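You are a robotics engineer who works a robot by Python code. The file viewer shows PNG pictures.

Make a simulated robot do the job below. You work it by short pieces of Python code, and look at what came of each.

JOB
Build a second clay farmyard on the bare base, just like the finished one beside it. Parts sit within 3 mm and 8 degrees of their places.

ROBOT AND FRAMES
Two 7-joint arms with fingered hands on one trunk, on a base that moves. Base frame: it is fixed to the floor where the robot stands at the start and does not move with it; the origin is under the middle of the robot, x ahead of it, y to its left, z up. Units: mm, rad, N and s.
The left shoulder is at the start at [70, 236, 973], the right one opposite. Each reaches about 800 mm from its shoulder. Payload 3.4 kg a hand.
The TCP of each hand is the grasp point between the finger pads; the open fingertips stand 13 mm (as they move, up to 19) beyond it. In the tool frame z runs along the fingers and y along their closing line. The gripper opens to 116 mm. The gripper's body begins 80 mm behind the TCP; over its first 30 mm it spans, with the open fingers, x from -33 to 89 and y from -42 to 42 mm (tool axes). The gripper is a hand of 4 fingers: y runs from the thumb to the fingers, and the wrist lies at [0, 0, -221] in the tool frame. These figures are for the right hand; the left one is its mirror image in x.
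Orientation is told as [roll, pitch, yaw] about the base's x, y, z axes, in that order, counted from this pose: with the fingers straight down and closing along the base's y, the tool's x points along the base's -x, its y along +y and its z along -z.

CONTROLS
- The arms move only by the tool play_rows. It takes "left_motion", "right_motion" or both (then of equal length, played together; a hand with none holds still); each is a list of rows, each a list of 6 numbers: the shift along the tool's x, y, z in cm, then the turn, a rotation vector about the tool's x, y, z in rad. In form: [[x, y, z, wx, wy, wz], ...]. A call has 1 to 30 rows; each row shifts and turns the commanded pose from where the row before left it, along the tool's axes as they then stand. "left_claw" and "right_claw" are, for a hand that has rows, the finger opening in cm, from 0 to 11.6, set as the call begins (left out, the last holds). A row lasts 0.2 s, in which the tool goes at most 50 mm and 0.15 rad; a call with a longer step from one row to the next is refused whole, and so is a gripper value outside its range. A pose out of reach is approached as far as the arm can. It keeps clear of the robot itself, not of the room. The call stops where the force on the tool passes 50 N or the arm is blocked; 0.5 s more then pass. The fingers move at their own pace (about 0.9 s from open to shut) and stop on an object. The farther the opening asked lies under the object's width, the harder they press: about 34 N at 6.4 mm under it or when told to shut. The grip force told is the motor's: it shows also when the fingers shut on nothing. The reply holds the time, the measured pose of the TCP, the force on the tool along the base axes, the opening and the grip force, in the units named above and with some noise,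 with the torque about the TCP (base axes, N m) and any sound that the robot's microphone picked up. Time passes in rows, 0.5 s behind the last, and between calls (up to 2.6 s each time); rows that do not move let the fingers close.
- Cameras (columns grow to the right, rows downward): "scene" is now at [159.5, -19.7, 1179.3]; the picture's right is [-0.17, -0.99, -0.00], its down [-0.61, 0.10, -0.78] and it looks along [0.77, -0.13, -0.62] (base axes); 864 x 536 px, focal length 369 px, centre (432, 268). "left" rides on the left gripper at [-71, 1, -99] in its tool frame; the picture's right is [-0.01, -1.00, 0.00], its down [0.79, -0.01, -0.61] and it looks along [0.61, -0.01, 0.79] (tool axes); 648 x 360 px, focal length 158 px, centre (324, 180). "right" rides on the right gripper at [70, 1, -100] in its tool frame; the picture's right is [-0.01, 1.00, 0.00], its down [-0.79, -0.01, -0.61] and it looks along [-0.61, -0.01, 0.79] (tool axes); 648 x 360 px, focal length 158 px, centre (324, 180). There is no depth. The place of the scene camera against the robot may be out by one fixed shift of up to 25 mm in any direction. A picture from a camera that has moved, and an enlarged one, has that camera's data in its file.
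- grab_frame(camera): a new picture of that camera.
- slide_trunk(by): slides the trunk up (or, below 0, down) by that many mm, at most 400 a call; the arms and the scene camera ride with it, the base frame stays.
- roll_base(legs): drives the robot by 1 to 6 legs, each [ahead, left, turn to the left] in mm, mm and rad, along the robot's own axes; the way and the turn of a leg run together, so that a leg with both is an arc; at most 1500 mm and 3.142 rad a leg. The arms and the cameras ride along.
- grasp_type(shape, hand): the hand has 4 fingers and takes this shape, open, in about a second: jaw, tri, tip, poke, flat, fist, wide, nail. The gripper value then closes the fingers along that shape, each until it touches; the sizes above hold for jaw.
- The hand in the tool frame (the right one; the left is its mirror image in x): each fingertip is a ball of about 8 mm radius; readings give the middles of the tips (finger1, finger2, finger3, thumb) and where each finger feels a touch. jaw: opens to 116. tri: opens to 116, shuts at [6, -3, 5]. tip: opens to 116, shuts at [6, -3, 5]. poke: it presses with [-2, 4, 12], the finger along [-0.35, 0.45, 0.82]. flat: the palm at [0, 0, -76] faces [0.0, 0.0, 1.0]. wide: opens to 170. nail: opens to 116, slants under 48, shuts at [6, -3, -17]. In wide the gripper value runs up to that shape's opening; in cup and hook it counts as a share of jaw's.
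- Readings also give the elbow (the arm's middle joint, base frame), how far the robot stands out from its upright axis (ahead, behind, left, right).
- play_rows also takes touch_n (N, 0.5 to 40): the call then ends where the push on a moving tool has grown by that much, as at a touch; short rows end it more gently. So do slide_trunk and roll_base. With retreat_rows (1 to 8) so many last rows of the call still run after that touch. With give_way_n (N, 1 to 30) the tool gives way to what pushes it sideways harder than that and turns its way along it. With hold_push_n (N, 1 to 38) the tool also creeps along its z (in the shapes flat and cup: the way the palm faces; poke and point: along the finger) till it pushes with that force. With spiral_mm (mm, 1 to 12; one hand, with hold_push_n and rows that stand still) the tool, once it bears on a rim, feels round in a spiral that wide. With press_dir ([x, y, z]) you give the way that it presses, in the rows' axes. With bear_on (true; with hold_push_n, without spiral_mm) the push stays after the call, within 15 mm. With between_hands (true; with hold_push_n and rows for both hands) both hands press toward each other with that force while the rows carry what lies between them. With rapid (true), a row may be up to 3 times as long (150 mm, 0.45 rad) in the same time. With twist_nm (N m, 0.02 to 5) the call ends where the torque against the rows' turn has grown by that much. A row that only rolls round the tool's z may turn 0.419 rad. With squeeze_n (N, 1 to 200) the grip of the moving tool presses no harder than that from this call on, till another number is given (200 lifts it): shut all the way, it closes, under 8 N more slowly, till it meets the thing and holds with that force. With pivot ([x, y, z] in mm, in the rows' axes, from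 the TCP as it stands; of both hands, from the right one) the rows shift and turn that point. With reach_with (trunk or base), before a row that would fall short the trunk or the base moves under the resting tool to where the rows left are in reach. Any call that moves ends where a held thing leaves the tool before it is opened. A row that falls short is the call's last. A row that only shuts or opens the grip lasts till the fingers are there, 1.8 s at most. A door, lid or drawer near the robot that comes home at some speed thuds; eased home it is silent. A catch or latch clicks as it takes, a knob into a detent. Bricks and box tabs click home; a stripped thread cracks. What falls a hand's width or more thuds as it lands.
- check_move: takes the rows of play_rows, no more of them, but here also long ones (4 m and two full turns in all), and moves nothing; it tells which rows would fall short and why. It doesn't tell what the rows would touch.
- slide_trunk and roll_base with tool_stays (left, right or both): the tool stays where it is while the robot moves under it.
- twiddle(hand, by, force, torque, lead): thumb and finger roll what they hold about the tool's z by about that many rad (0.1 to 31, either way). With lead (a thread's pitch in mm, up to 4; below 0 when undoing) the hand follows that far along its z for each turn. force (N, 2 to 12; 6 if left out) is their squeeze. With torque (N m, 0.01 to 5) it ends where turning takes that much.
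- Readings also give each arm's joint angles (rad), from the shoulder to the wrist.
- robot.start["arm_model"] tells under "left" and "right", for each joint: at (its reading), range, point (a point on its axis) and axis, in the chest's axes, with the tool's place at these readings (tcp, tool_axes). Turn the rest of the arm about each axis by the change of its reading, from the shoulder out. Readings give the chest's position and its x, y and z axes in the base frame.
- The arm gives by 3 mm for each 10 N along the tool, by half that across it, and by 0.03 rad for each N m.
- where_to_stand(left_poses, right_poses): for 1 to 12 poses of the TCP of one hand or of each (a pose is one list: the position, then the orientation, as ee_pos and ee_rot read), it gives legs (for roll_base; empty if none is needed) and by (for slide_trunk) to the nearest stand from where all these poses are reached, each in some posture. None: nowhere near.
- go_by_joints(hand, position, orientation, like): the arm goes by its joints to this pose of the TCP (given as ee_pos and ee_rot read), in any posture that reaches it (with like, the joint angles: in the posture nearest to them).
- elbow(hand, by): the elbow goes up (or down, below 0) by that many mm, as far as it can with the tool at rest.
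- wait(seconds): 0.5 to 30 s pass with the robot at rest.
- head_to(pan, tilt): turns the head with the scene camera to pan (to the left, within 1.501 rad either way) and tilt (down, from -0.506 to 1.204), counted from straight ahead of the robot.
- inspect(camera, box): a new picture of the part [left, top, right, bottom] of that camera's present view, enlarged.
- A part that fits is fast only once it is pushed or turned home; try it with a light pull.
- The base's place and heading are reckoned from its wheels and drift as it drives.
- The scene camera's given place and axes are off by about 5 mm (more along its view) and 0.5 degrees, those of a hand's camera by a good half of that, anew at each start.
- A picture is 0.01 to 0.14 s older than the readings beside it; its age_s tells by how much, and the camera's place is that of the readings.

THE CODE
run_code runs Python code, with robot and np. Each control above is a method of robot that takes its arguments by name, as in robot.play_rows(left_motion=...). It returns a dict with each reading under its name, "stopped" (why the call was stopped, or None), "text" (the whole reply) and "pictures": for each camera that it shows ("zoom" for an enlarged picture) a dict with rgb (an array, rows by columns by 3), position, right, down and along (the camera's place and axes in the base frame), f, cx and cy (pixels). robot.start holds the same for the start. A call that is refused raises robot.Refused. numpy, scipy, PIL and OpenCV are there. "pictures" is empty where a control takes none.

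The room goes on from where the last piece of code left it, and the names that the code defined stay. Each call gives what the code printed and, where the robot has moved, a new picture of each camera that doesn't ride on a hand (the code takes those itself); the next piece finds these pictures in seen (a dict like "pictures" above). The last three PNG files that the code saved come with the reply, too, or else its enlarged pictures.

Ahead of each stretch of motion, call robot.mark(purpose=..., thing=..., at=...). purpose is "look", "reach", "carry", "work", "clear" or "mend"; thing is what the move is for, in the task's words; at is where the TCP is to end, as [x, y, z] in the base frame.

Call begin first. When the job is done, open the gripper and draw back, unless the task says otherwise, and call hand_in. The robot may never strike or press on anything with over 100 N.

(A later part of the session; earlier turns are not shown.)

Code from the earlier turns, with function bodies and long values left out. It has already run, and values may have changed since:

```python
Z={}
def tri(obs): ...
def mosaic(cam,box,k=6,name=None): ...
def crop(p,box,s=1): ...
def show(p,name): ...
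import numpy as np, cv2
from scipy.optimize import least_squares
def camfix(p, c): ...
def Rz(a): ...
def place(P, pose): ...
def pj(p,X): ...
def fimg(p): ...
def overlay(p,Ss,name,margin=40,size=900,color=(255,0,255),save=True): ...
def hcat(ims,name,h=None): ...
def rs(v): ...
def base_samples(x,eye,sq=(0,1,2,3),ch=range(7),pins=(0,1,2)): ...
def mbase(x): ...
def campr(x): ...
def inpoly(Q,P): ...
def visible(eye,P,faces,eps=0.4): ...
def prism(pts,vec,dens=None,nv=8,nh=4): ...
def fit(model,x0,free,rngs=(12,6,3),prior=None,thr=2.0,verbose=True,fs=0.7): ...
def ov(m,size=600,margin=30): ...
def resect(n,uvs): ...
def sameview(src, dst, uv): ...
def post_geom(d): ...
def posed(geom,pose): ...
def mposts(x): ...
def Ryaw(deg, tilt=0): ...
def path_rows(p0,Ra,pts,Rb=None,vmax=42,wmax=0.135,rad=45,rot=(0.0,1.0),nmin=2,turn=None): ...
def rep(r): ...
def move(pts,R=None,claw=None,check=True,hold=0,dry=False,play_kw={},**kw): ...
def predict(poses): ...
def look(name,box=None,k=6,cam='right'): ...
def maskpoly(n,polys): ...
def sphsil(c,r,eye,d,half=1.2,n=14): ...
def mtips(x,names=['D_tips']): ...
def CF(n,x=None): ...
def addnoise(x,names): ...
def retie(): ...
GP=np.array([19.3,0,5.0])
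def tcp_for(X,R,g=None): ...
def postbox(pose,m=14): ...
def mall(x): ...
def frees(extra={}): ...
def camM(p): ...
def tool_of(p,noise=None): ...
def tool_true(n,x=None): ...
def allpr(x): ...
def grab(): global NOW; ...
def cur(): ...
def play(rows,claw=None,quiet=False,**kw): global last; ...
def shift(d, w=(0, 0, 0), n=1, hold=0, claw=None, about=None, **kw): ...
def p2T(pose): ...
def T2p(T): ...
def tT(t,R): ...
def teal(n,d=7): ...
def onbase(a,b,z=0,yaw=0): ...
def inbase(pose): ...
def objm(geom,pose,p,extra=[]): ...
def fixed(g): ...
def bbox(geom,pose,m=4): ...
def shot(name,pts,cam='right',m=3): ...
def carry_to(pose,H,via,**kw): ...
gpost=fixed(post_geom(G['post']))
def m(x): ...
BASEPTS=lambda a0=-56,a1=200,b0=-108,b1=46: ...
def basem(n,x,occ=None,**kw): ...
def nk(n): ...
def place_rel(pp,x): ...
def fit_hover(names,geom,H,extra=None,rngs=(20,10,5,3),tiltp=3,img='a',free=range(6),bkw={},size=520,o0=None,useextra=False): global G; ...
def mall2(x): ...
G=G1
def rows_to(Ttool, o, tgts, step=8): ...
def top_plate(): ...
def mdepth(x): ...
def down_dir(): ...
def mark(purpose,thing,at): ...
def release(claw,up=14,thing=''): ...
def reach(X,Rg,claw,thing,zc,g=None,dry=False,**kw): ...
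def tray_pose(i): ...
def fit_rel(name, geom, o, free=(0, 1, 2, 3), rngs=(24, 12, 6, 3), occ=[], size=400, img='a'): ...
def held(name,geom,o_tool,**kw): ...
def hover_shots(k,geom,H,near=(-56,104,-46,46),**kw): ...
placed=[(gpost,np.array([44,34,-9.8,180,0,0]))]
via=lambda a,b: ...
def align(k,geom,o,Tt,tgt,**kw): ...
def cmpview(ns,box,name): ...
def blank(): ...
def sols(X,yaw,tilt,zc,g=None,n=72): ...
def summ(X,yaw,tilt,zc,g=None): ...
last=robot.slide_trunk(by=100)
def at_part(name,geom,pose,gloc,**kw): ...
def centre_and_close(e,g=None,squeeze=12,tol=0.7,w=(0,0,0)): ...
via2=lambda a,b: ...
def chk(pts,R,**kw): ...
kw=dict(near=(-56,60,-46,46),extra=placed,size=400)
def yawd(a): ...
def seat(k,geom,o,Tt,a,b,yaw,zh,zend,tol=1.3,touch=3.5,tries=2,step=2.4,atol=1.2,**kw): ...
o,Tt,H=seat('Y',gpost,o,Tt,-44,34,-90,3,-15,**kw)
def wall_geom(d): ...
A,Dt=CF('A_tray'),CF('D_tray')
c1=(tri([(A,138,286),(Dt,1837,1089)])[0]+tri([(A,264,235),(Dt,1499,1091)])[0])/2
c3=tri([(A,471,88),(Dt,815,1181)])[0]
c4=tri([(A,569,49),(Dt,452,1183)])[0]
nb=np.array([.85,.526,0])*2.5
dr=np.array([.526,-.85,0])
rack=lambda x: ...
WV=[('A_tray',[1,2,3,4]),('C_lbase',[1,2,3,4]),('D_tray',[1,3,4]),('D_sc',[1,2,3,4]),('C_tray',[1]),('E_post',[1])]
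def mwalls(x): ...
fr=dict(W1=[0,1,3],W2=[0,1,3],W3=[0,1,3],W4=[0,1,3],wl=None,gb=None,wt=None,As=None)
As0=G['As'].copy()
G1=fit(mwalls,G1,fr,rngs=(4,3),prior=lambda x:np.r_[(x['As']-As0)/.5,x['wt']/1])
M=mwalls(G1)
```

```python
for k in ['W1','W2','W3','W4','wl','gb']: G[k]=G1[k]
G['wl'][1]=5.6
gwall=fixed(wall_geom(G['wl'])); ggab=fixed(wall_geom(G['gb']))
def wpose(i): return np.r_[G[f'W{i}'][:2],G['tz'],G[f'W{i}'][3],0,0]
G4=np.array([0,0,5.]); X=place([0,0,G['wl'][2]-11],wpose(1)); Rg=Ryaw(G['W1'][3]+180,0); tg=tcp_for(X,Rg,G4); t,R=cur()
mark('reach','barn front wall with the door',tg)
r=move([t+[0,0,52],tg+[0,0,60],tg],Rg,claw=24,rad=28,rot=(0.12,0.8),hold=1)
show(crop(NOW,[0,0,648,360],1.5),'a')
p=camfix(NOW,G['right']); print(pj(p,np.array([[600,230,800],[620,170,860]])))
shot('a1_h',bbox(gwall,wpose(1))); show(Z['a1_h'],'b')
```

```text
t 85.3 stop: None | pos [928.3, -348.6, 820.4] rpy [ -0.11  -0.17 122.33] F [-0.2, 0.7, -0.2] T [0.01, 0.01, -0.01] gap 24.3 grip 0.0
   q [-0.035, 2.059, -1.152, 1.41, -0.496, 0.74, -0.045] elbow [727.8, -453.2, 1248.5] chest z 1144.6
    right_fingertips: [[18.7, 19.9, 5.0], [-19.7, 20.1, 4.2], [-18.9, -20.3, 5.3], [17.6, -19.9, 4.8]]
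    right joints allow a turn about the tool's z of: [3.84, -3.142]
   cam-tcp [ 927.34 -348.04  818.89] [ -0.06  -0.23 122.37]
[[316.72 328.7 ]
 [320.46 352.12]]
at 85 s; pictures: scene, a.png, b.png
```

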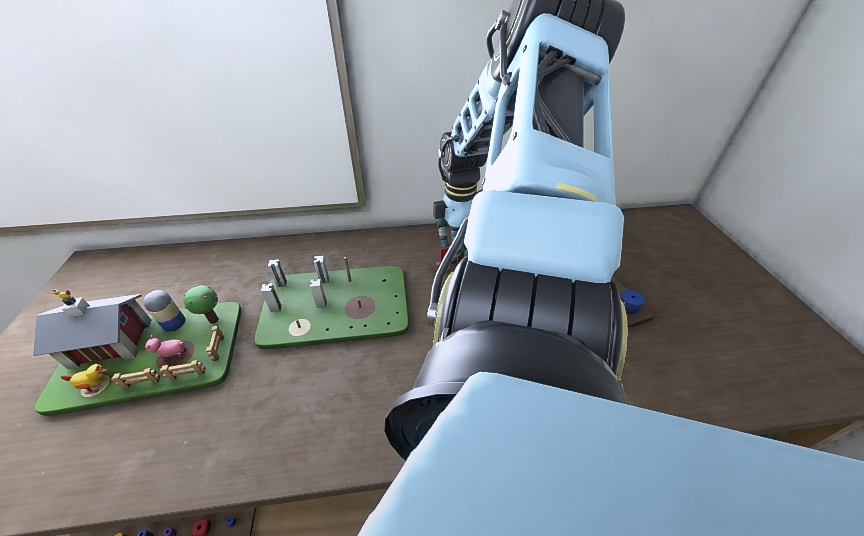

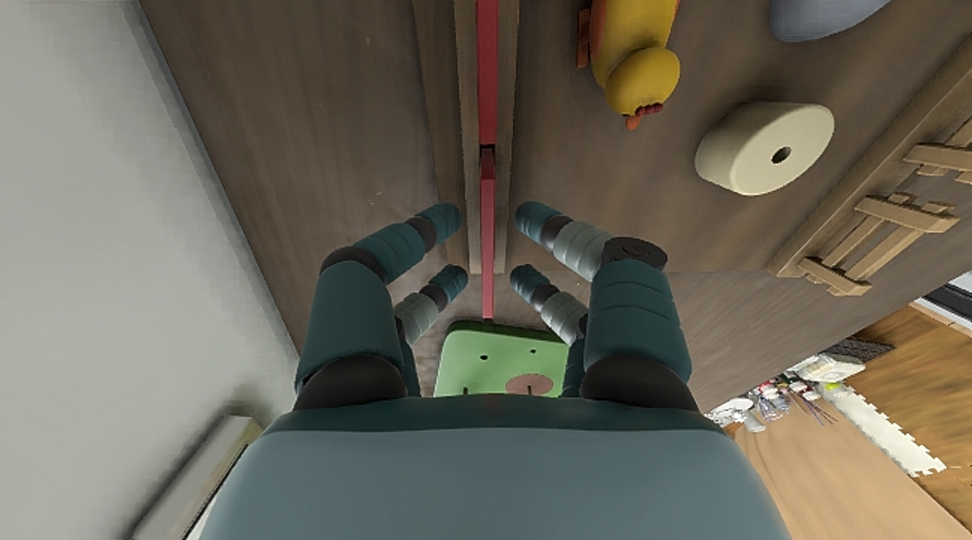

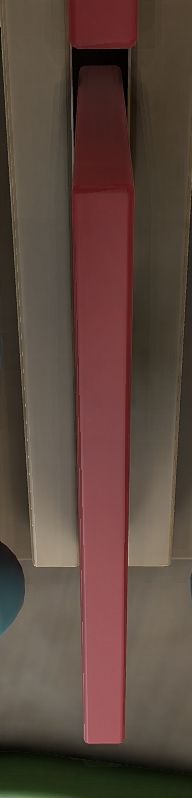

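```python
p=CF('a1_h')
def m(x): return [objm(fixed(wall_geom(x['wl'])),x['o'],p)]
x=fit(m,dict(o=wpose(1),wl=G['wl']),dict(o=[0,1,2,3,4],wl=[1]),rngs=(20,10,5,3),prior=lambda x:np.r_[(x['o'][:3]-wpose(1)[:3])/2,x['o'][4]/0.5]); print(x)
G['wl'][1]=x['wl'][1]; gwall=fixed(wall_geom(G['wl'])); G['gb'][1]=x['wl'][1]; ggab=fixed(wall_geom(G['gb']))
t,R=tool_true('a1_h'); e=R.T@(place([0,0,G['wl'][2]-11],x['o'])-t); print(e); H0=np.linalg.inv(tT(t,R))@p2T(x['o'])
im1=ov(m(x)[0],600)
def measure_placed(k,items,free=(0,1,3,4,5),cams=('scene','left'),size=600,rngs=(6,3),tp=1.0,show_=True):
    ns=[]
    for c in cams:
        n=k+'_'+c; shot(n,np.r_[BASEPTS(),place([[-56,46,100],[200,46,80],[-56,-46,100]],G['bp'])],c); ns.append(n)
    def mm(x):
        out=[]
        for n in ns:
            p=CF(n,x); oms=[objm(g,place_rel(x.get(f'q{i}',pp),x),p) for i,(g,pp) in enumerate(placed)]; occ=lambda oms=oms:sum([o_[2]() for o_ in oms],[])+top_plate()
            out.append(basem(n,x,lambda oms=oms:sum([o_[2]() for o_ in oms],[]))); out.append((p,np.concatenate([oms[i][1] for i in items]),occ))
        return out
    x=dict(G); x.update({f'q{i}':placed[i][1] for i in items}); ks=[nk(n) for n in ns]
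    x=fit(lambda x:mm(x)[0::2],x,{k:None for k in ks},rngs=(12,4),prior=lambda x:np.concatenate([x[k] for k in ks]))
    x=fit(lambda x:mm(x)[1::2],x,{f'q{i}':list(free) for i in items},rngs=rngs,prior=lambda x:np.concatenate([(x[f'q{i}']-placed[i][1])/[1,1,1,3,tp,tp] for i in items]))
    for k_ in ks: G[k_]=x[k_]
    for i in items: placed[i]=(placed[i][0],x[f'q{i}']); print(i,x[f'q{i}'])
    print('noise',[x[k_] for k_ in ks])
    return [ov(m_,size) for m_ in mm(x)[1::2]]
ims=measure_placed('a2',[0,1,2,3]); hcat([im1]+ims,'a')
for i in range(4): print('top',place([0,0,69.5],placed[i][1]))
```

```text
fit: ['22/37 0.55']
{'o': array([ 930.23, -352.13,  771.91,  -57.72,   -0.33,    0.  ]), 'wl': array([78.29,  5.75, 58.39]), '_sd': array([0.14, 0.15, 0.25, 0.08, 0.14, 0.06])}
[ 5.   -0.52 -0.43]
fit: ['158/163 0.07', '156/164 0.27']
fit: ['275/304 0.16', '292/308 0.17']
0 [ 43.81  33.82  -9.8  179.92   0.12   0.11]
1 [ 43.73 -33.78  -9.8   90.08  -0.13   0.08]
2 [-44.23 -34.32  -9.8    0.38  -0.04  -0.12]
3 [-44.2   33.76  -9.8  -90.3    0.14  -0.06]
noise [array([-0.03,  0.04,  0.21,  0.07, -0.27, -0.17]), array([-0.23, -0.37,  0.52,  0.8 , -0.83, -0.37])]
top [43.68 33.96 59.7 ]
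top [ 43.57 -33.68  59.7 ]
top [-44.37 -34.28  59.7 ]
top [-44.37  33.84  59.7 ]
at 85 s; pictures: a.png
```

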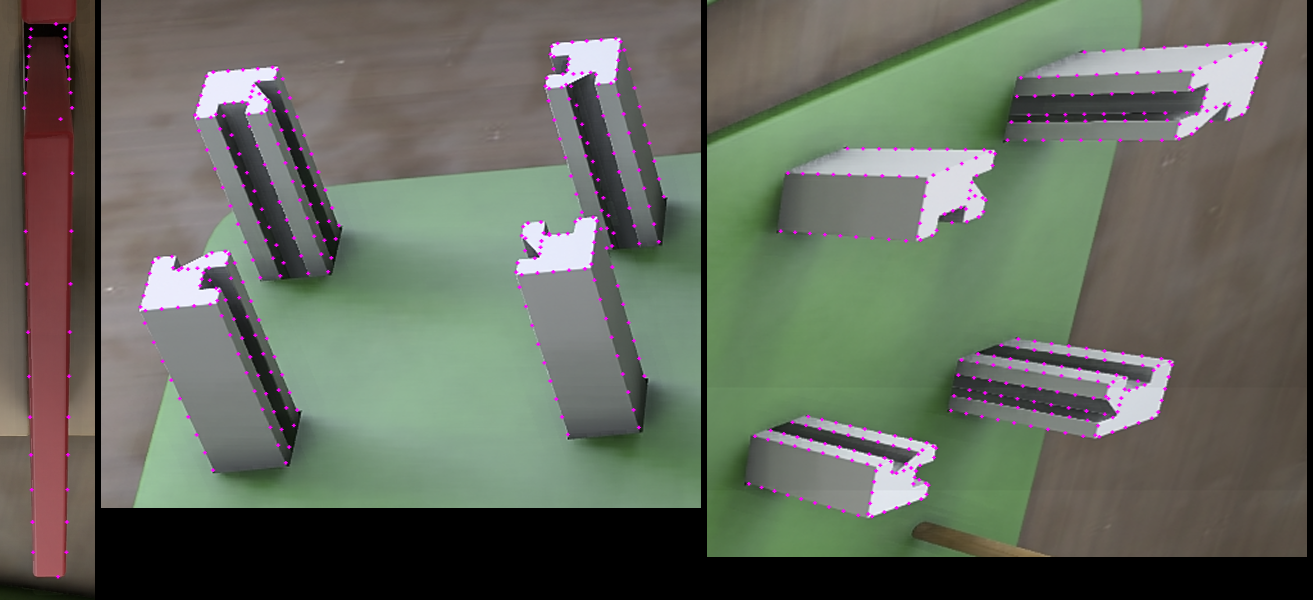

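```python
def wall_geom(d):
    L,t,h=d[:3]
    if len(d)>3: P=[(-L/2,0),(L/2,0),(L/2,h),(0,d[3]),(-L/2,h)]; nh=[10,10,6,6,10]
    else: P=[(-L/2,0),(L/2,0),(L/2,h),(-L/2,h)]; nh=[10,10,10,10]
    return prism([(x,-t/2,z) for x,z in P],(0,t,0),nv=3,nh=nh)
x=fit(m,dict(o=x['o'],wl=G['wl']),dict(o=[0,1,2,3,4],wl=[1]),rngs=(14,8,5,3),prior=lambda x:np.r_[(x['o'][:3]-wpose(1)[:3])/2,x['o'][4]/0.5]); print(x)
G['wl'][1]=G['gb'][1]=x['wl'][1]; gwall=fixed(wall_geom(G['wl'])); ggab=fixed(wall_geom(G['gb']))
e=R.T@(place([0,0,G['wl'][2]-11],x['o'])-t); print(e); H0=np.linalg.inv(tT(t,R))@p2T(x['o'])
hcat([ov(m(x)[0],900)],'a')
```

```text
fit: ['28/42 0.29']
{'o': array([ 930.31, -352.09,  771.93,  -57.74,   -0.24,    0.  ]), 'wl': array([78.29,  5.74, 58.39]), '_sd': array([0.11, 0.1 , 0.15, 0.08, 0.12, 0.05])}
[ 5.01 -0.54 -0.45]
at 85 s; pictures: a.png
```

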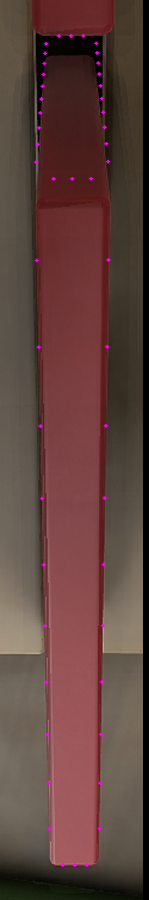

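```python
def init_pts(p,pose,loc,uvs,free=(0,1,2),sig=3):
    def f(v):
        q=pose.copy(); q[list(free)]+=v; return np.r_[(pj(p,place(loc,q))-np.array(uvs)).ravel(),v/sig]
    v=least_squares(f,np.zeros(len(free))).x; q=pose.copy(); q[list(free)]+=v; print('init resid',f(v)[:-len(free)]); return q
o0=init_pts(p,wpose(1),[[39.15,0,0],[39.15,0,58.4],[-39.15,0,58.4]],[(101,66),(104,190),(104,743)])
x=fit(m,dict(o=o0,wl=G['wl']),dict(o=[0,1,2,3,4],wl=[1]),rngs=(6,3),thr=1.2,prior=lambda x:np.r_[(x['o'][:3]-wpose(1)[:3])/2,x['o'][4]/0.5]); print(x)
G['wl'][1]=G['gb'][1]=x['wl'][1]; gwall=fixed(wall_geom(G['wl'])); ggab=fixed(wall_geom(G['gb']))
e=R.T@(place([0,0,G['wl'][2]-11],x['o'])-t); print(e); H0=np.linalg.inv(tT(t,R))@p2T(x['o'])
hcat([ov(m(x)[0],700)],'a')
```

```text
init resid [-0.13  0.11  0.03 -0.12  0.07  0.05]
fit: ['38/49 0.26']
{'o': array([ 929.21, -349.86,  769.79,  -57.81,   -0.01,    0.  ]), 'wl': array([78.29,  5.99, 58.39]), '_sd': array([0.09, 0.08, 0.15, 0.07, 0.08, 0.05])}
[ 2.54 -0.61  1.7 ]
at 85 s; pictures: a.png
```

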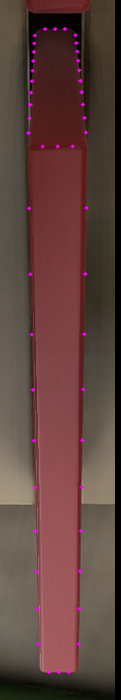

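```python
gq=np.array([0,0,2.5]); H=H0.copy(); H[:3,3]-=e-gq
centre_and_close(e,g=gq,squeeze=14)
fa=(placed[1][1][0]+placed[2][1][0])/2-0.1; fb=(placed[1][1][1]+placed[2][1][1])/2+0.05; fy=np.degrees(np.arctan2(placed[1][1][1]-placed[2][1][1],88)); print(fa,fb,fy)
tgt=onbase(fa,fb,67,fy); mark('carry','barn front wall with the door',(p2T(onbase(fa,fb,0,fy))@np.linalg.inv(H))[:3,3])
viaw=lambda a,b:[[a[0],a[1],b[2]+20],[b[0],b[1],b[2]+20]]
r=carry_to(tgt,H,viaw,rad=[30,20],rot=(0.25,0.85),vmax=38,hold=1)
kw=dict(near=(-56,104,-100,46),extra=placed,size=600,useextra=True)
o,Tt,H=hover_shots('b1',gwall,H,rngs=(10,6,3),**kw)
```

```text
t 87.5 stop: None | pos [930.6, -351.7, 821.8] rpy [ -0.23  -0.17 122.21] F [-0.6, -0.4, 0.0] T [0.0, -0.02, -0.01] gap 2.5 grip 14.4
   q [-0.03, 2.059, -1.157, 1.401, -0.492, 0.747, -0.052] elbow [724.9, -451.8, 1249.6] chest z 1144.5
    right_mean force: [0.13, -0.01, 0.27]
    right_fingertips: [[19.3, 8.9, 3.6], [-19.2, 8.4, 4.3], [-18.6, -6.6, 3.5], [18.7, -7.6, 3.8]]
    right_touch: [[19.0, 3.5, 4.4], [-19.2, 4.5, 4.5], [-19.5, -1.7, 3.7], [18.2, -1.6, 4.5]]
    right joints allow a turn about the tool's z of: [3.84, -3.142]
   cam-tcp [ 932.75 -349.09  820.51] [ -0.16  -0.09 122.25]
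-0.3477855795991033 -33.99848582605854 0.3542516999937393
t 90.7 stop: None | pos [740.3, -68.8, 892.5] rpy [  0.06  -0.17 109.89] F [-0.4, 1.1, -0.5] T [0.01, 0.02, 0.0] gap 2.5 grip 13.9
   q [-0.665, 2.356, -0.049, 1.484, -0.71, 0.932, 1.04] elbow [673.8, -322.4, 1281.3] chest z 1143.7
    right_fingertips: [[19.3, 8.9, 3.6], [-19.2, 8.4, 4.3], [-18.6, -6.6, 3.5], [18.7, -7.6, 3.8]]
    right_touch: [[19.2, 4.0, 4.4], [-19.0, 4.6, 4.1], [-19.4, -1.7, 3.5], [18.1, -2.4, 3.4]]
    right joints allow a turn about the tool's z of: [2.094, -4.189]
   cam-tcp [741.5  -67.11 891.35] [  0.2   -0.21 109.87]
fit: ['55/65 0.38', '68/89 0.62', '50/57 0.32', '15/24 0.63', '4/6 0.75', '153/158 0.08', '74/85 0.16', '52/58 0.24', '62/69 0.15', '6/12 1.07']
fit: ['37/43 0.49', '40/53 0.61']
noise [array([ 0.43, -0.13, -1.08,  1.19, -0.8 ,  0.16]), array([-0.23,  0.43, -0.03,  0.5 , -0.06, -0.2 ])] sd [0.09 0.1  0.1  0.06 0.1  0.11]
expected [  2.42 -37.21  67.6    0.42  -0.24  -0.1 ]
part on base [  3.13 -37.83  67.6    0.95  -0.13  -0.54]
at 91 s; pictures: scene, a.png
```

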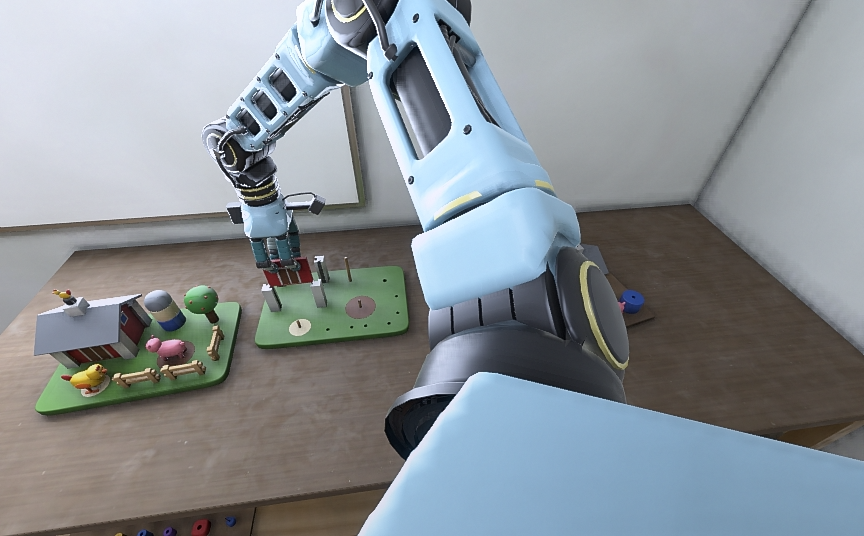

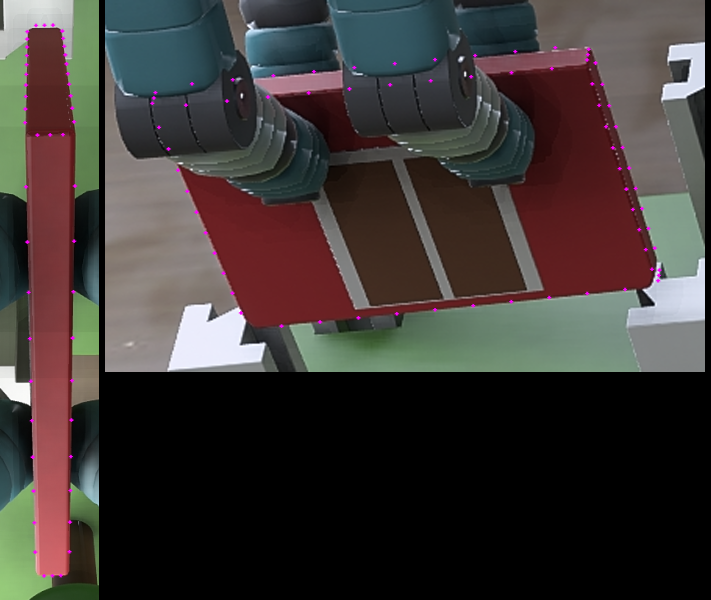

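```python
def wall_geom(d):
    L,t,c,cz,h=d[:5]
    P=[(-L/2+c,0),(L/2-c,0),(L/2,cz),(L/2,h)]+([(0,d[5])] if len(d)>5 else [])+[(-L/2,h),(-L/2,cz)]
    nh=[10,1,10]+([6,6] if len(d)>5 else [10])+[10,1]
    return prism([(x,-t/2,z) for x,z in P],(0,t,0),nv=3,nh=nh)
shot('b1_l',np.r_[bbox(gwall,o),BASEPTS()],'left')
def m(x):
    out=[]
    for n in ['b1_h','b1_s','b1_l']:
        p=CF(n,x); ex=[objm(g,place_rel(pp,x),p) for g,pp in placed]; om=objm(fixed(wall_geom(x['wl'])),x['o'],p,lambda ex=ex:sum([e[2]() for e in ex],[])+top_plate())
        out+=[om,basem(n,x,om[2]),(p,np.concatenate([e[1] for e in ex]),om[2])]
    return out
x=dict(G,o=o,wl=np.array([78.3,6,1.5,1.5,58.4]))
x=fit(lambda x:m(x)[7:],x,dict(n_left_b1=None),rngs=(12,4),prior=lambda x:x['n_left_b1'])
x=fit(m,x,dict(o=None,wl=None,n_left_b1=None,n_right_b1=None,n_scene_b1=None),rngs=(6,4,3),thr=1.5,prior=lambda x:np.r_[x['n_left_b1'],x['n_right_b1'],x['n_scene_b1'],(x['wl'][2:4]-1.5)/1])
print(x['wl'],inbase(x['o']),x['_sd'][:11]); M=m(x); hcat([ov(M[0],600),ov(M[3],700),ov(M[6],500)],'a')
q=pj(CF('b1_s',x),place([39,-3,0],x['o'])); show(crop(Z['b1_s'],[q[0]-30,q[1]-30,q[0]+30,q[1]+30],7),'b')
```

```text
fit: ['140/145 0.25', '152/162 0.14']
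fit: ['40/43 0.13', '56/65 0.33', '128/154 0.41', '48/55 0.33', '153/158 0.09', '188/201 0.16', '47/51 0.35', '141/145 0.23', '155/161 0.15']
[78.11  5.85  1.75  2.01 58.71] [  3.12 -37.71  67.37   0.88  -0.05  -0.44] [0.08 0.07 0.15 0.06 0.09 0.09 0.1  0.04 0.44 0.37 0.17]
at 91 s; pictures: a.png, b.png
```

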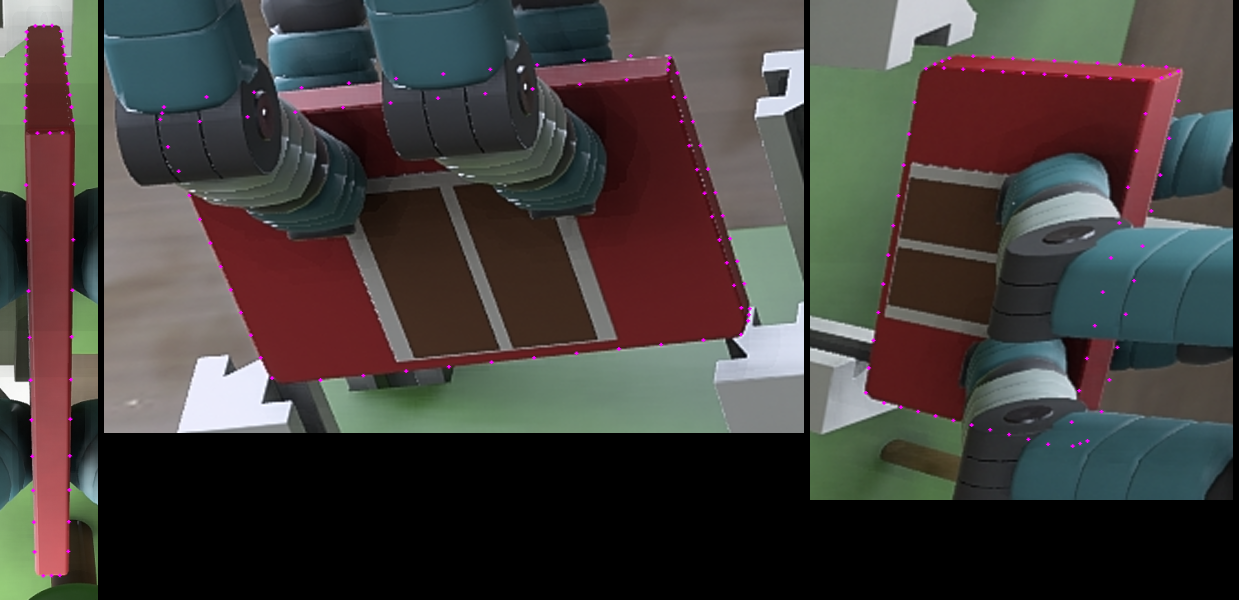

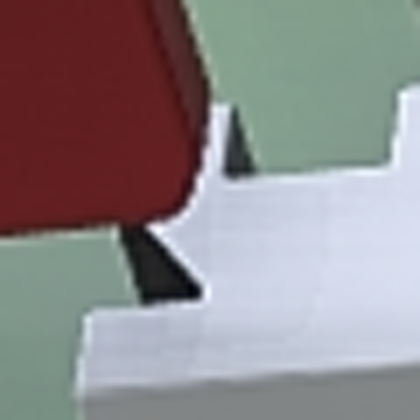

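```python
G['wl']=np.array([78.2,5.9,1.9,2.0,58.75]); gwall=fixed(wall_geom(G['wl']))
for k in ['n_left_b1','n_right_b1','n_scene_b1']: G[k]=x[k]
o=x['o']; Tt=tT(*tool_true('b1_h')); H=np.linalg.inv(Tt)@p2T(o)
def fit_hover(names,geom,H,extra=None,rngs=(20,10,5,3),tiltp=3,img='a',free=range(6),size=520,o0=None,useextra=True,thr=1.7,plate=True):
    def m(x,which):
        out=[]
        for n in names:
            p=CF(n,x); ex=[objm(g,place_rel(pp,x),p) for g,pp in (extra or [])]; exf=lambda ex=ex:sum([e[2]() for e in ex],[])
            om=objm(geom,x['o'],p,exf); occ2=lambda om=om:om[2]()+(top_plate() if plate else [])
            if which==1:
                out.append(basem(n,x,om[2]))
                if useextra and ex: out.append((p,np.concatenate([e[1] for e in ex]),occ2))
            else: out.append((p,om[1],occ2))
        return out
    ks=[nk(n) for n in names]; x=dict(G,o=T2p(tT(*tool_true(names[0]))@H) if o0 is None else o0); pri=lambda x:np.concatenate([x[k]/[2,2,2,1,1,1] for k in ks])
    x=fit(lambda x:m(x,1),x,{k:None for k in ks},rngs=(20,8,3),prior=pri)
    for k in ks: G[k]=x[k]
    o0=T2p(tT(*tool_true(names[0]))@H) if o0 is None else o0; x['o']=o0.copy()
    x=fit(lambda x:m(x,2),x,dict(o=list(free)),rngs=rngs,thr=thr,prior=lambda x:np.r_[(x['o'][:3]-o0[:3])/3,(x['o'][3]-o0[3])/10,(x['o'][4:]-o0[4:])/tiltp])
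    print('noise',*[x[k] for k in ks],'sd',x['_sd']); print('expected',inbase(o0)); print('part on base',inbase(x['o']))
    if img: hcat([ov(k,size) for k in m(x,2)],img)
    return x['o']
def hover_shots(k,geom,H,near=(-56,104,-46,46),left=False,**kw):
    o=T2p(tT(*cur())@H); shot(k+'_h',np.r_[bbox(geom,o),BASEPTS(*near)]); shot(k+'_s',np.r_[bbox(geom,o),BASEPTS()],'scene'); ns=[k+'_h',k+'_s']
    if left: shot(k+'_l',np.r_[bbox(geom,o),BASEPTS()],'left'); ns.append(k+'_l')
    o=fit_hover(ns,geom,H,**kw); Tt=tT(*tool_true(k+'_h')); return o,Tt,np.linalg.inv(Tt)@p2T(o)
kw=dict(near=(-56,104,-100,46),extra=placed,size=450,left=True)
o,Tt,H=seat('b2',gwall,o,Tt,fa,fb,fy,63,-6,step=4.6,touch=4,**kw)
```

```text
fit: ['51/61 0.28', '143/168 0.36', '153/158 0.08', '182/193 0.17', '143/148 0.25', '168/178 0.17']
fit: ['38/45 0.30', '47/54 0.39', '46/52 0.45']
noise [-0.41 -0.45 -0.56 -0.2   0.14  1.04] [ 0.1   0.23  0.08  0.33 -0.32 -0.14] [-1.34  0.07  1.65 -0.01 -1.26 -0.59] sd [0.07 0.06 0.09 0.06 0.07 0.08]
expected [ -1.39 -33.34  64.08   0.44  -0.02   0.08]
part on base [ -1.38 -33.3   64.2    0.42   0.02   0.1 ]
grip 14.1
t 95.5 stop: stopped in row 16 (right hand): the force on the tool changed by as much as was asked; the commanded pose now lies on the row's line, as far along as the tool got | pos [742.1, -65.0, 825.8] rpy [  0.06  -0.63 109.38] F [0.4, 0.4, 1.8] T [-0.09, -0.04, 0.03] gap 2.5 grip 13.7
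   q [-0.897, 2.34, 0.031, 1.405, -0.696, 0.805, 1.028] elbow [676.1, -295.4, 1240.7] chest z 1143.7
    right_fingertips: [[19.3, 8.9, 3.6], [-19.2, 8.4, 4.3], [-18.6, -6.6, 3.5], [18.7, -7.6, 3.8]]
    right_touch: [[18.9, 3.7, 4.1], [-18.9, 4.0, 4.3], [-18.3, -2.1, 4.3], [17.3, -1.2, 3.5]]
    right joints allow a turn about the tool's z of: [2.094, -4.189]
    stopped in row 16 (right hand): the force on the tool changed by as much as was asked; the commanded pose now lies on the row's line, as far along as the tool got
   cam-tcp [743.52 -63.43 824.74] [  0.11  -0.6  109.43]
fit: ['37/45 0.36', '99/158 0.72', '140/141 0.09', '90/115 0.18', '142/148 0.24', '56/78 0.45']
fit: ['19/19 0.17', '15/18 0.17', '12/19 0.44']
noise [-0.28  0.46  0.44  0.4   0.78  0.88] [ 0.    0.24  0.43  0.32 -0.29 -0.11] [-1.4  -0.15  2.45  0.12 -0.58 -0.54] sd [0.13 0.26 0.15 0.08 0.17 0.18]
expected [ -1.54 -34.05   0.08   0.44  -0.01   0.02]
part on base [ -0.99 -34.48   0.36   0.61  -0.53   0.14]
at 95 s; pictures: scene, a.png
```

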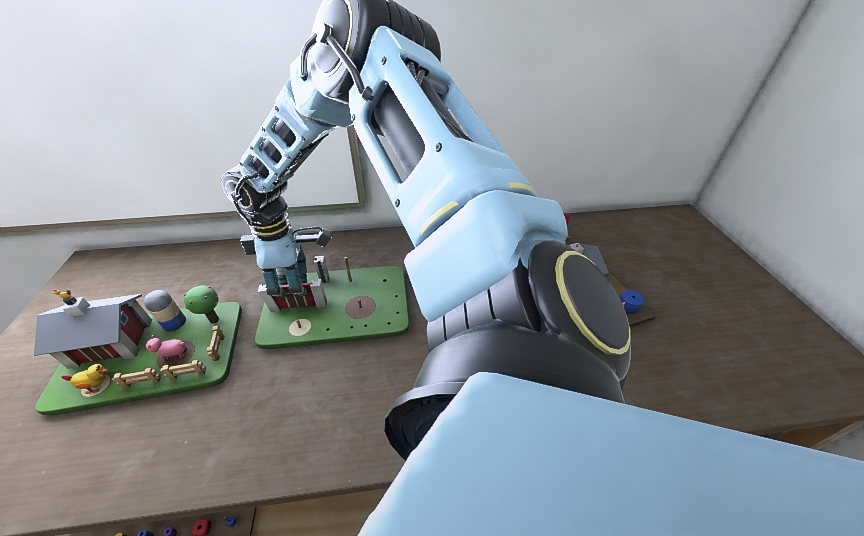

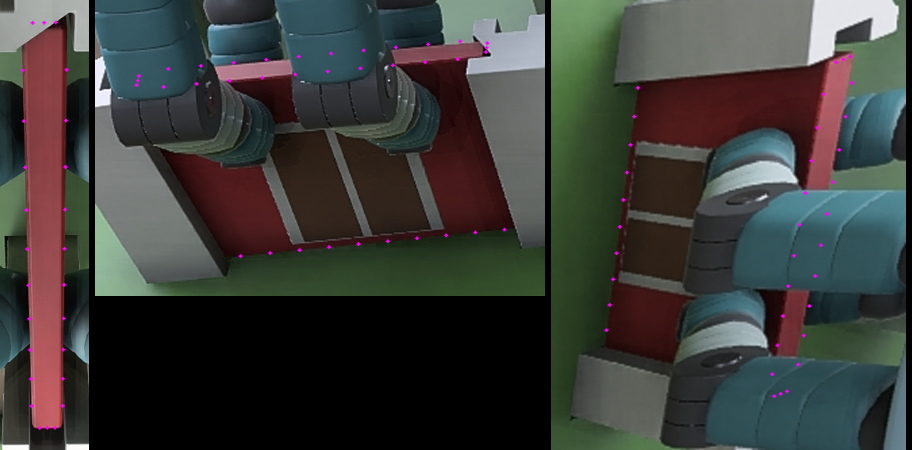

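```python
release(22,thing='barn front wall with the door'); placed.append((gwall,np.array([-0.8,-34.3,0.1,0.5,0,0])))
G['gb']=np.array([58.2,5.9,1.9,2.0,68.1,86.1]); ggab=fixed(wall_geom(G['gb']))
X=place([0,0,74],wpose(3)); Rg=Ryaw(G['W3'][3]+180,5); tg=tcp_for(X,Rg); t,R=cur()
mark('reach','barn gable wall',tg)
r=move([t+[0,0,75],tg+[0,0,50],tg],Rg,rad=30,rot=(0.12,0.8),hold=2)
shot('c1_h',bbox(ggab,wpose(3),10)); p=CF('c1_h'); im=overlay(p,objm(ggab,wpose(3),p)[1],'a',margin=100,size=900)
```

```text
t 100.7 stop: None | pos [1008.9, -485.0, 849.4] rpy [  0.06  -4.93 121.87] F [0.3, 0.2, -0.6] T [0.0, 0.01, 0.06] gap 23.3 grip 0.1
   q [0.698, 1.897, -1.833, 0.801, -0.422, 1.14, -0.504] elbow [733.6, -512.1, 1187.6] chest z 1144.6
    right_mean force: [0.05, -0.02, -0.17]
    right_fingertips: [[19.1, 18.8, 4.8], [-19.7, 19.3, 3.8], [-19.2, -18.9, 5.3], [18.0, -19.4, 4.4]]
    right joints allow a turn about the tool's z of: [3.665, -2.618]
   cam-tcp [1010.7  -483.53  848.87] [  0.06  -4.92 121.88]
at 101 s; pictures: scene, a.png
```

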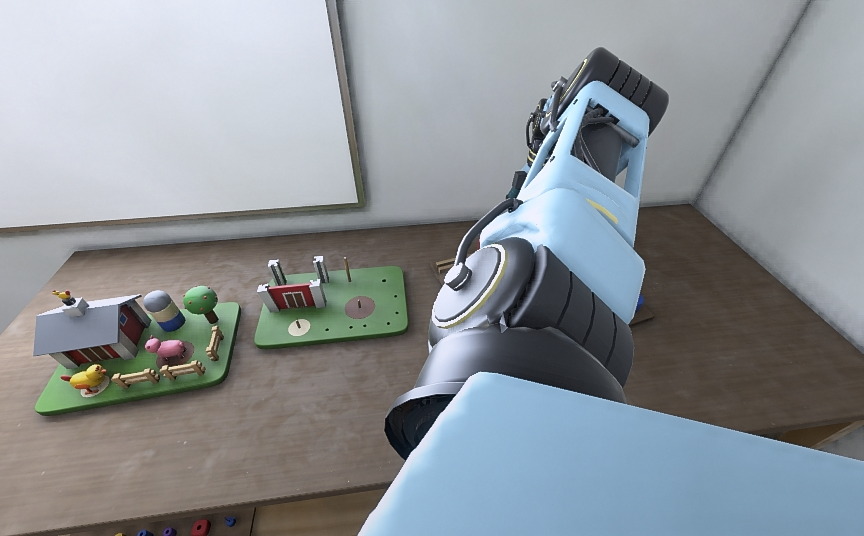

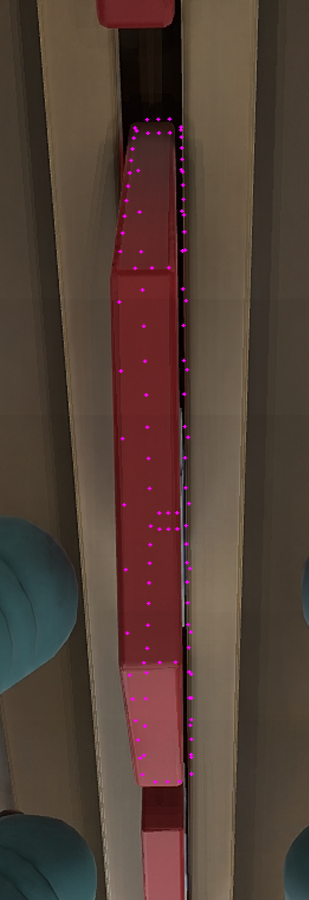

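```python
oL=fit_rel('c1_h',ggab,wpose(3),rngs=(10,6,3),img='b',size=600); t,R=tool_true('c1_h'); e=R.T@(place([0,0,74],oL)-t); print(e); H=np.linalg.inv(tT(t,R))@p2T(oL)
mosaic('right',[330,0,648,200],name='c1_tray')
ims=measure_placed('c2',[0,1,2,3,4])
assert np.linalg.norm(e-GP)<5
H[:3,3]-=e-GP; centre_and_close(e,squeeze=14)
def slot(i,j):
    a,b=place([0,0,65],placed[i][1]),place([0,0,65],placed[j][1]); c=(a+b)/2; return c[0],c[1],np.degrees(np.arctan2(b[1]-a[1],b[0]-a[0]))
sl=slot(3,2); print(sl)
tgt=onbase(sl[0],sl[1],68,sl[2]); mark('carry','barn gable wall',(p2T(onbase(sl[0],sl[1],0,sl[2]))@np.linalg.inv(H))[:3,3])
viag=lambda a,b:[[a[0],a[1],b[2]+22],[b[0],b[1],b[2]+22]]
r=carry_to(tgt,H,viag,rad=[25,22],rot=(0.2,0.9),vmax=38,hold=1)
kw=dict(near=(-56,60,-50,46),extra=placed,size=450,left=True)
o,Tt,H=hover_shots('c3',ggab,H,rngs=(20,10,6,3),**kw)
```

```text
fit: ['41/56 0.30']
moved by [ 0.66  0.5   0.27 -0.24  0.    0.  ] sd [0.05 0.09 0.25 0.07]
[19.25 -3.86  3.03]
fit: ['148/152 0.08', '150/160 0.24']
fit: ['250/298 0.18', '253/302 0.21']
0 [ 43.79  33.76  -9.8  179.95   0.18   0.1 ]
1 [ 43.63 -33.81  -9.8   90.    -0.07   0.11]
2 [-45.12 -34.26  -9.8   -0.09  -0.25  -0.39]
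3 [-44.24  33.77  -9.8  -90.34   0.09  -0.08]
4 [ -0.99 -34.34   0.1    0.26   0.01  -0.48]
noise [array([ 0.22,  0.08,  0.01,  0.11, -0.29, -0.03]), array([-1.11,  0.13,  1.64, -0.17, -1.57, -0.68])]
t 103.2 stop: None | pos [1012.5, -485.1, 852.5] rpy [  0.06  -4.93 121.87] F [0.3, 0.0, 1.1] T [0.0, 0.0, -0.03] gap 1.6 grip 14.3
   q [0.698, 1.885, -1.827, 0.771, -0.422, 1.159, -0.506] elbow [733.8, -512.6, 1184.6] chest z 1144.6
    right_mean force: [0.03, 0.06, 0.18]
    right_fingertips: [[19.5, 6.7, 3.9], [-18.7, 6.3, 4.0], [-19.0, -4.4, 3.0], [18.0, -9.5, 4.0]]
    right_touch: [[19.9, 2.0, 2.9], -, -, [18.5, -3.8, 4.3]]
    right joints allow a turn about the tool's z of: [3.665, -2.618]
   cam-tcp [1013.92 -481.79  851.45] [  0.14  -4.83 121.83]
(np.float64(-44.951235075845204), np.float64(-0.05375027142038391), np.float64(-91.0266677919776))
t 108.2 stop: None | pos [777.9, -7.8, 926.5] rpy [ 0.34 -5.33 17.93] F [-0.5, 0.6, -0.4] T [-0.01, 0.0, 0.03] gap 1.7 grip 13.4
   q [-0.867, 2.405, 0.141, 1.126, -0.721, 1.079, 2.587] elbow [660.5, -285.6, 1257.9] chest z 1146.6
    right_fingertips: [[19.5, 6.7, 3.9], [-18.7, 6.3, 4.0], [-19.0, -4.4, 3.0], [18.0, -9.5, 4.0]]
    right_touch: [[18.9, 2.0, 3.9], -, -, [18.2, -4.4, 4.0]]
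    right joints allow a turn about the tool's z of: [0.524, -5.76]
   cam-tcp [780.85  -6.21 925.68] [ 0.36 -5.37 17.86]
fit: ['22/31 0.42', '179/257 0.57', '146/152 0.08', '218/274 0.17', '147/154 0.19', '243/283 0.22']
fit: ['42/48 0.34', '35/57 0.66', '42/54 0.46']
noise [-1.24  0.24  0.52  0.48 -0.52 -0.85] [ 0.04  0.27  0.12  0.33 -0.22 -0.14] [-0.14  0.87  0.88  0.   -0.17 -0.85] sd [0.08 0.06 0.11 0.07 0.05 0.07]
expected [-42.53   2.81  70.09 -91.14  -0.24   0.42]
part on base [-40.6    1.59  65.16 -90.84   0.33  -1.45]
at 108 s; pictures: scene, b.png, a.png
```

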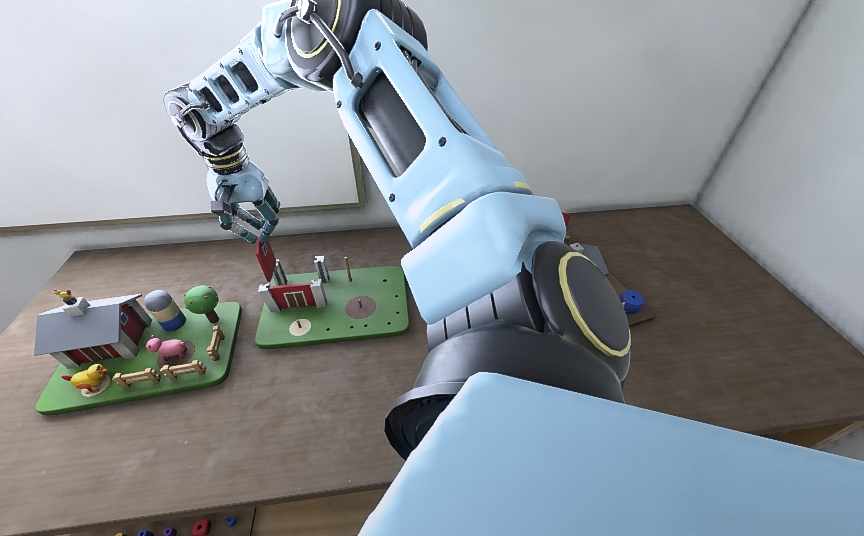

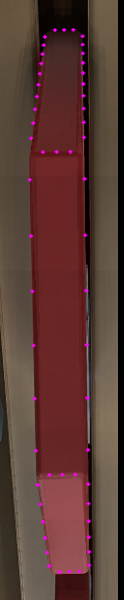

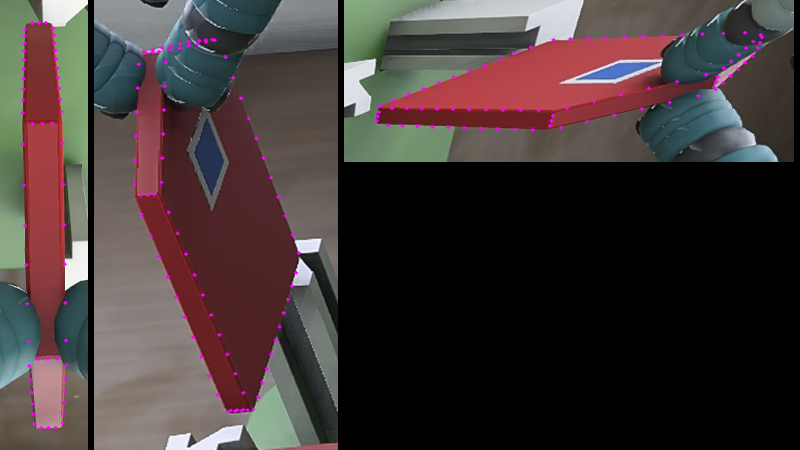

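```python
def refit_shape(k,gf,key,d0,fr,o,sig=None,rngs=(6,4,3),size=600,cams='hsl'):
    ns=[k+'_'+c for c in cams]
    def m(x):
        out=[]
        for n in ns:
            p=CF(n,x); ex=[objm(g,place_rel(pp,x),p) for g,pp in placed]; om=objm(gf(x[key]),x['o'],p,lambda ex=ex:sum([e[2]() for e in ex],[])+top_plate())
            out+=[om,basem(n,x,om[2])]
        return out
    x=dict(G,o=o); x[key]=np.array(d0,float); f={'o':None,key:fr}; f.update({nk(n):None for n in ns})
    x=fit(m,x,f,rngs=rngs,thr=1.5,prior=lambda x:np.concatenate([x[nk(n)] for n in ns]+[(x[key]-d0)/2]))
    print(x[key],inbase(x['o']),x['_sd'][:6+len(fr)]); hcat([ov(q,size) for q in m(x)[::2]],'a')
    for n in ns: G[nk(n)]=x[nk(n)]
    Tt=tT(*tool_true(ns[0])); return x[key],x['o'],Tt,np.linalg.inv(Tt)@p2T(x['o'])
d,o,Tt,H=refit_shape('c3',lambda d:fixed(wall_geom(d)),'gb',G['gb'],[0,1,4,5],o)
print('peak in tool',H@[0,0,d[5],1])
```

```text
fit: ['37/50 0.19', '24/33 0.36', '53/57 0.38', '147/152 0.08', '52/55 0.22', '148/154 0.20']
[58.37  5.43  1.9   2.   68.56 86.74] [-40.61   1.72  64.74 -90.94   0.45  -1.37] [0.13 0.1  0.19 0.07 0.07 0.11 0.19 0.05 0.22 0.29]
peak in tool [16.97 -0.85 -1.93  1.  ]
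at 108 s; pictures: a.png
```

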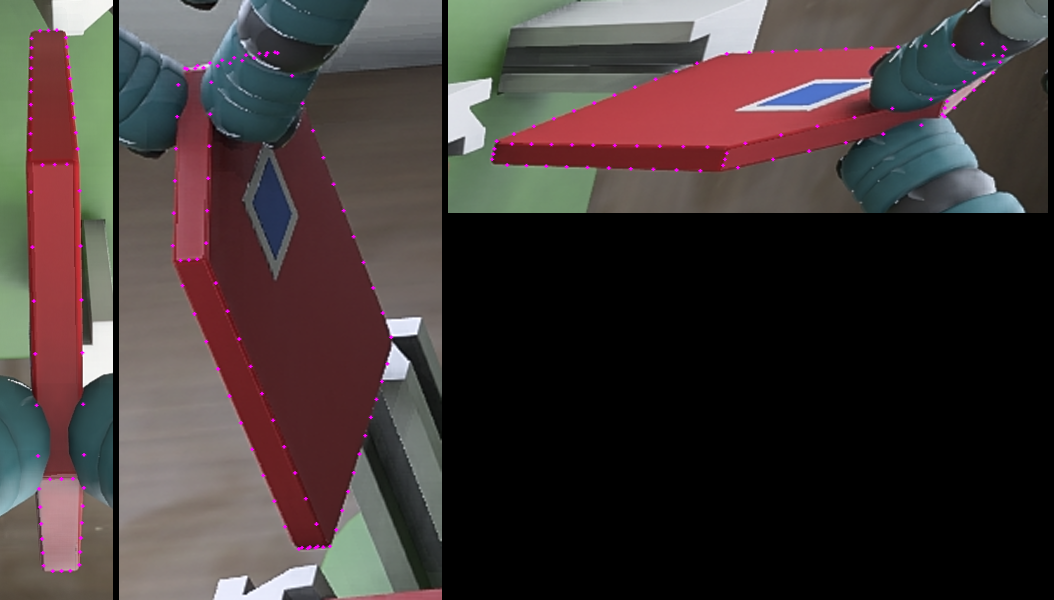

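```python
G['gb']=np.array([58.3,5.6,1.9,2.0,68.5,86.7]); ggab=fixed(wall_geom(G['gb']))
o,Tt,H=seat('c4',ggab,o,Tt,-44.75,-0.1,-90.8,62.5,-6,step=4.6,touch=4,**kw); print('peak in tool',H@[0,0,86.7,1])
```

```text
fit: ['25/30 0.28', '187/264 0.53', '148/152 0.08', '223/277 0.15', '147/155 0.21', '233/277 0.22']
fit: ['33/50 0.27', '48/57 0.54', '53/56 0.28']
noise [-1.05  1.13  1.23  0.64 -2.05  0.71] [ 0.06  0.26  0.05  0.34 -0.25 -0.12] [-0.16  1.03  0.99  0.13 -0.07 -0.83] sd [0.07 0.06 0.1  0.07 0.05 0.07]
expected [-45.3   -0.88  63.16 -90.93   0.1   -0.39]
part on base [-45.3   -1.03  63.39 -90.81   0.06  -0.43]
grip 14.0
t 113.0 stop: stopped in row 16 (right hand): the force on the tool changed by as much as was asked; the commanded pose now lies on the row's line, as far along as the tool got | pos [773.0, -5.3, 862.1] rpy [ 0.63 -6.59 18.39] F [0.6, -0.1, 0.3] T [0.0, 0.0, 0.01] gap 1.9 grip 13.8
   q [-1.016, 2.421, 0.152, 1.14, -0.716, 0.915, 2.615] elbow [659.2, -271.2, 1232.5] chest z 1146.6
    right_fingertips: [[19.5, 6.7, 3.9], [-18.7, 6.3, 4.0], [-19.0, -4.4, 3.0], [18.0, -9.5, 4.0]]
    right_touch: [[19.4, 2.3, 4.2], -, -, [18.5, -4.1, 4.6]]
    right joints allow a turn about the tool's z of: [0.524, -5.76]
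    stopped in row 16 (right hand): the force on the tool changed by as much as was asked; the commanded pose now lies on the row's line, as far along as the tool got
   cam-tcp [774.07  -4.37 860.7 ] [ 0.57 -6.6  18.44]
fit: ['12/33 1.20', '131/229 0.90', '148/152 0.10', '198/259 0.37', '141/148 0.22', '216/269 0.30']
fit: ['16/27 0.51', '15/16 0.43', '17/24 0.71']
noise [ 0.41  1.78  1.36  1.98 -4.58  3.24] [-0.3  -0.08 -0.17 -0.2   0.26  0.26] [ 0.11  0.13  0.52 -0.5  -0.89 -0.38] sd [0.26 0.37 0.16 0.11 0.28 0.19]
expected [-45.88  -0.84  -0.28 -90.55   0.25  -0.29]
part on base [-44.73  -0.19  -0.33 -90.12   0.95   0.05]
peak in tool [16.92 -1.01 -2.06  1.  ]
at 113 s; pictures: scene, a.png
```

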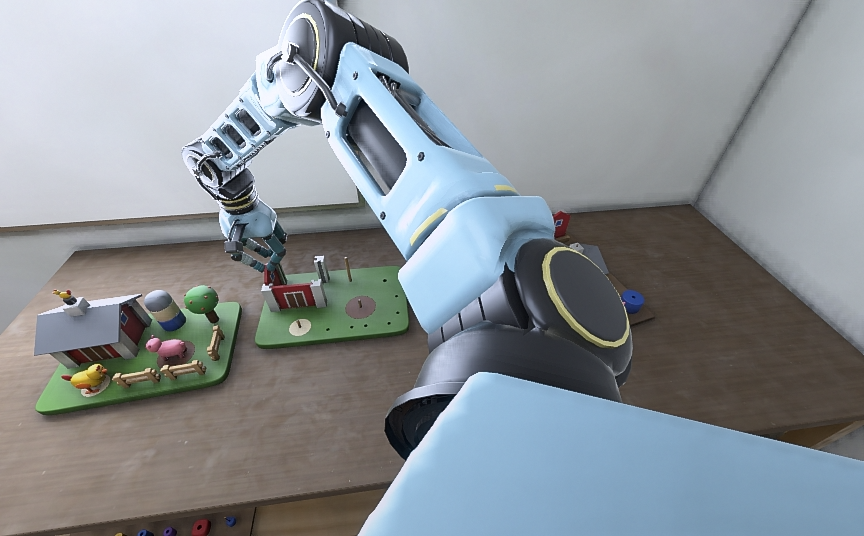

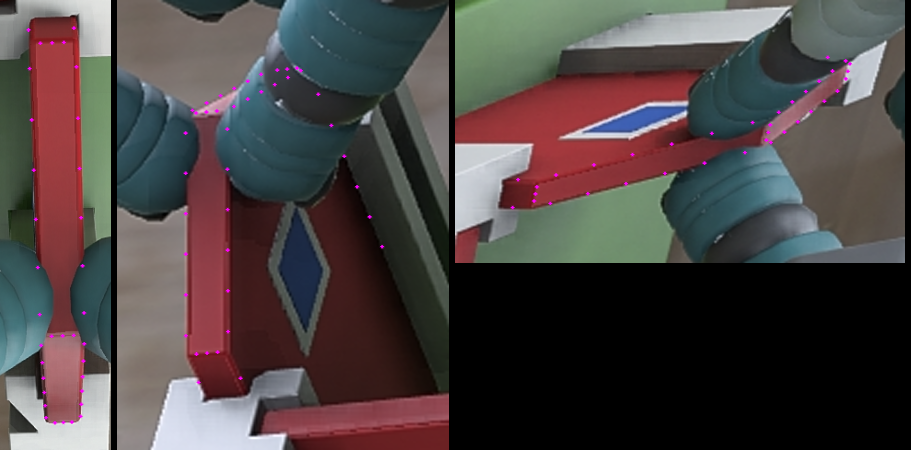

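```python
release(22,thing='barn gable wall'); placed.append((ggab,np.array([-44.7,-0.2,0,-90.3,0,0])))
X=place([0,0,72],wpose(4)); t,R=cur()
for tl in [18,22,26,30]:
    Rg=Ryaw(G['W4'][3],tl); tg=tcp_for(X,Rg)
    print(tl,chk([t+[0,0,40],tg+[-8,12,42],tg],Rg,rad=24,rot=(0.08,0.8))); p0,Ra=cur(); predict(path_rows(p0,Ra,[t+[0,0,40],tg+[-8,12,42],tg],Rg,rad=24,rot=(0.08,0.8))[1])
```

```text
18 (20, 'every row is in reach')
predicted q [ 0.23  1.67 -1.95  0.46 -0.11  1.02  2.54] err 0.1 0.0
22 (20, 'every row is in reach')
predicted q [-0.04  1.75 -1.66  0.63 -0.23  0.9   2.64] err 0.0 0.0
26 (20, 'every row is in reach')
predicted q [-0.28  1.8  -1.49  0.75 -0.24  0.8   2.7 ] err 0.2 0.0
30 (20, 'every row is in reach')
predicted q [-0.52  1.85 -1.35  0.84 -0.22  0.72  2.76] err 0.0 0.0
at 114 s; pictures: scene
```

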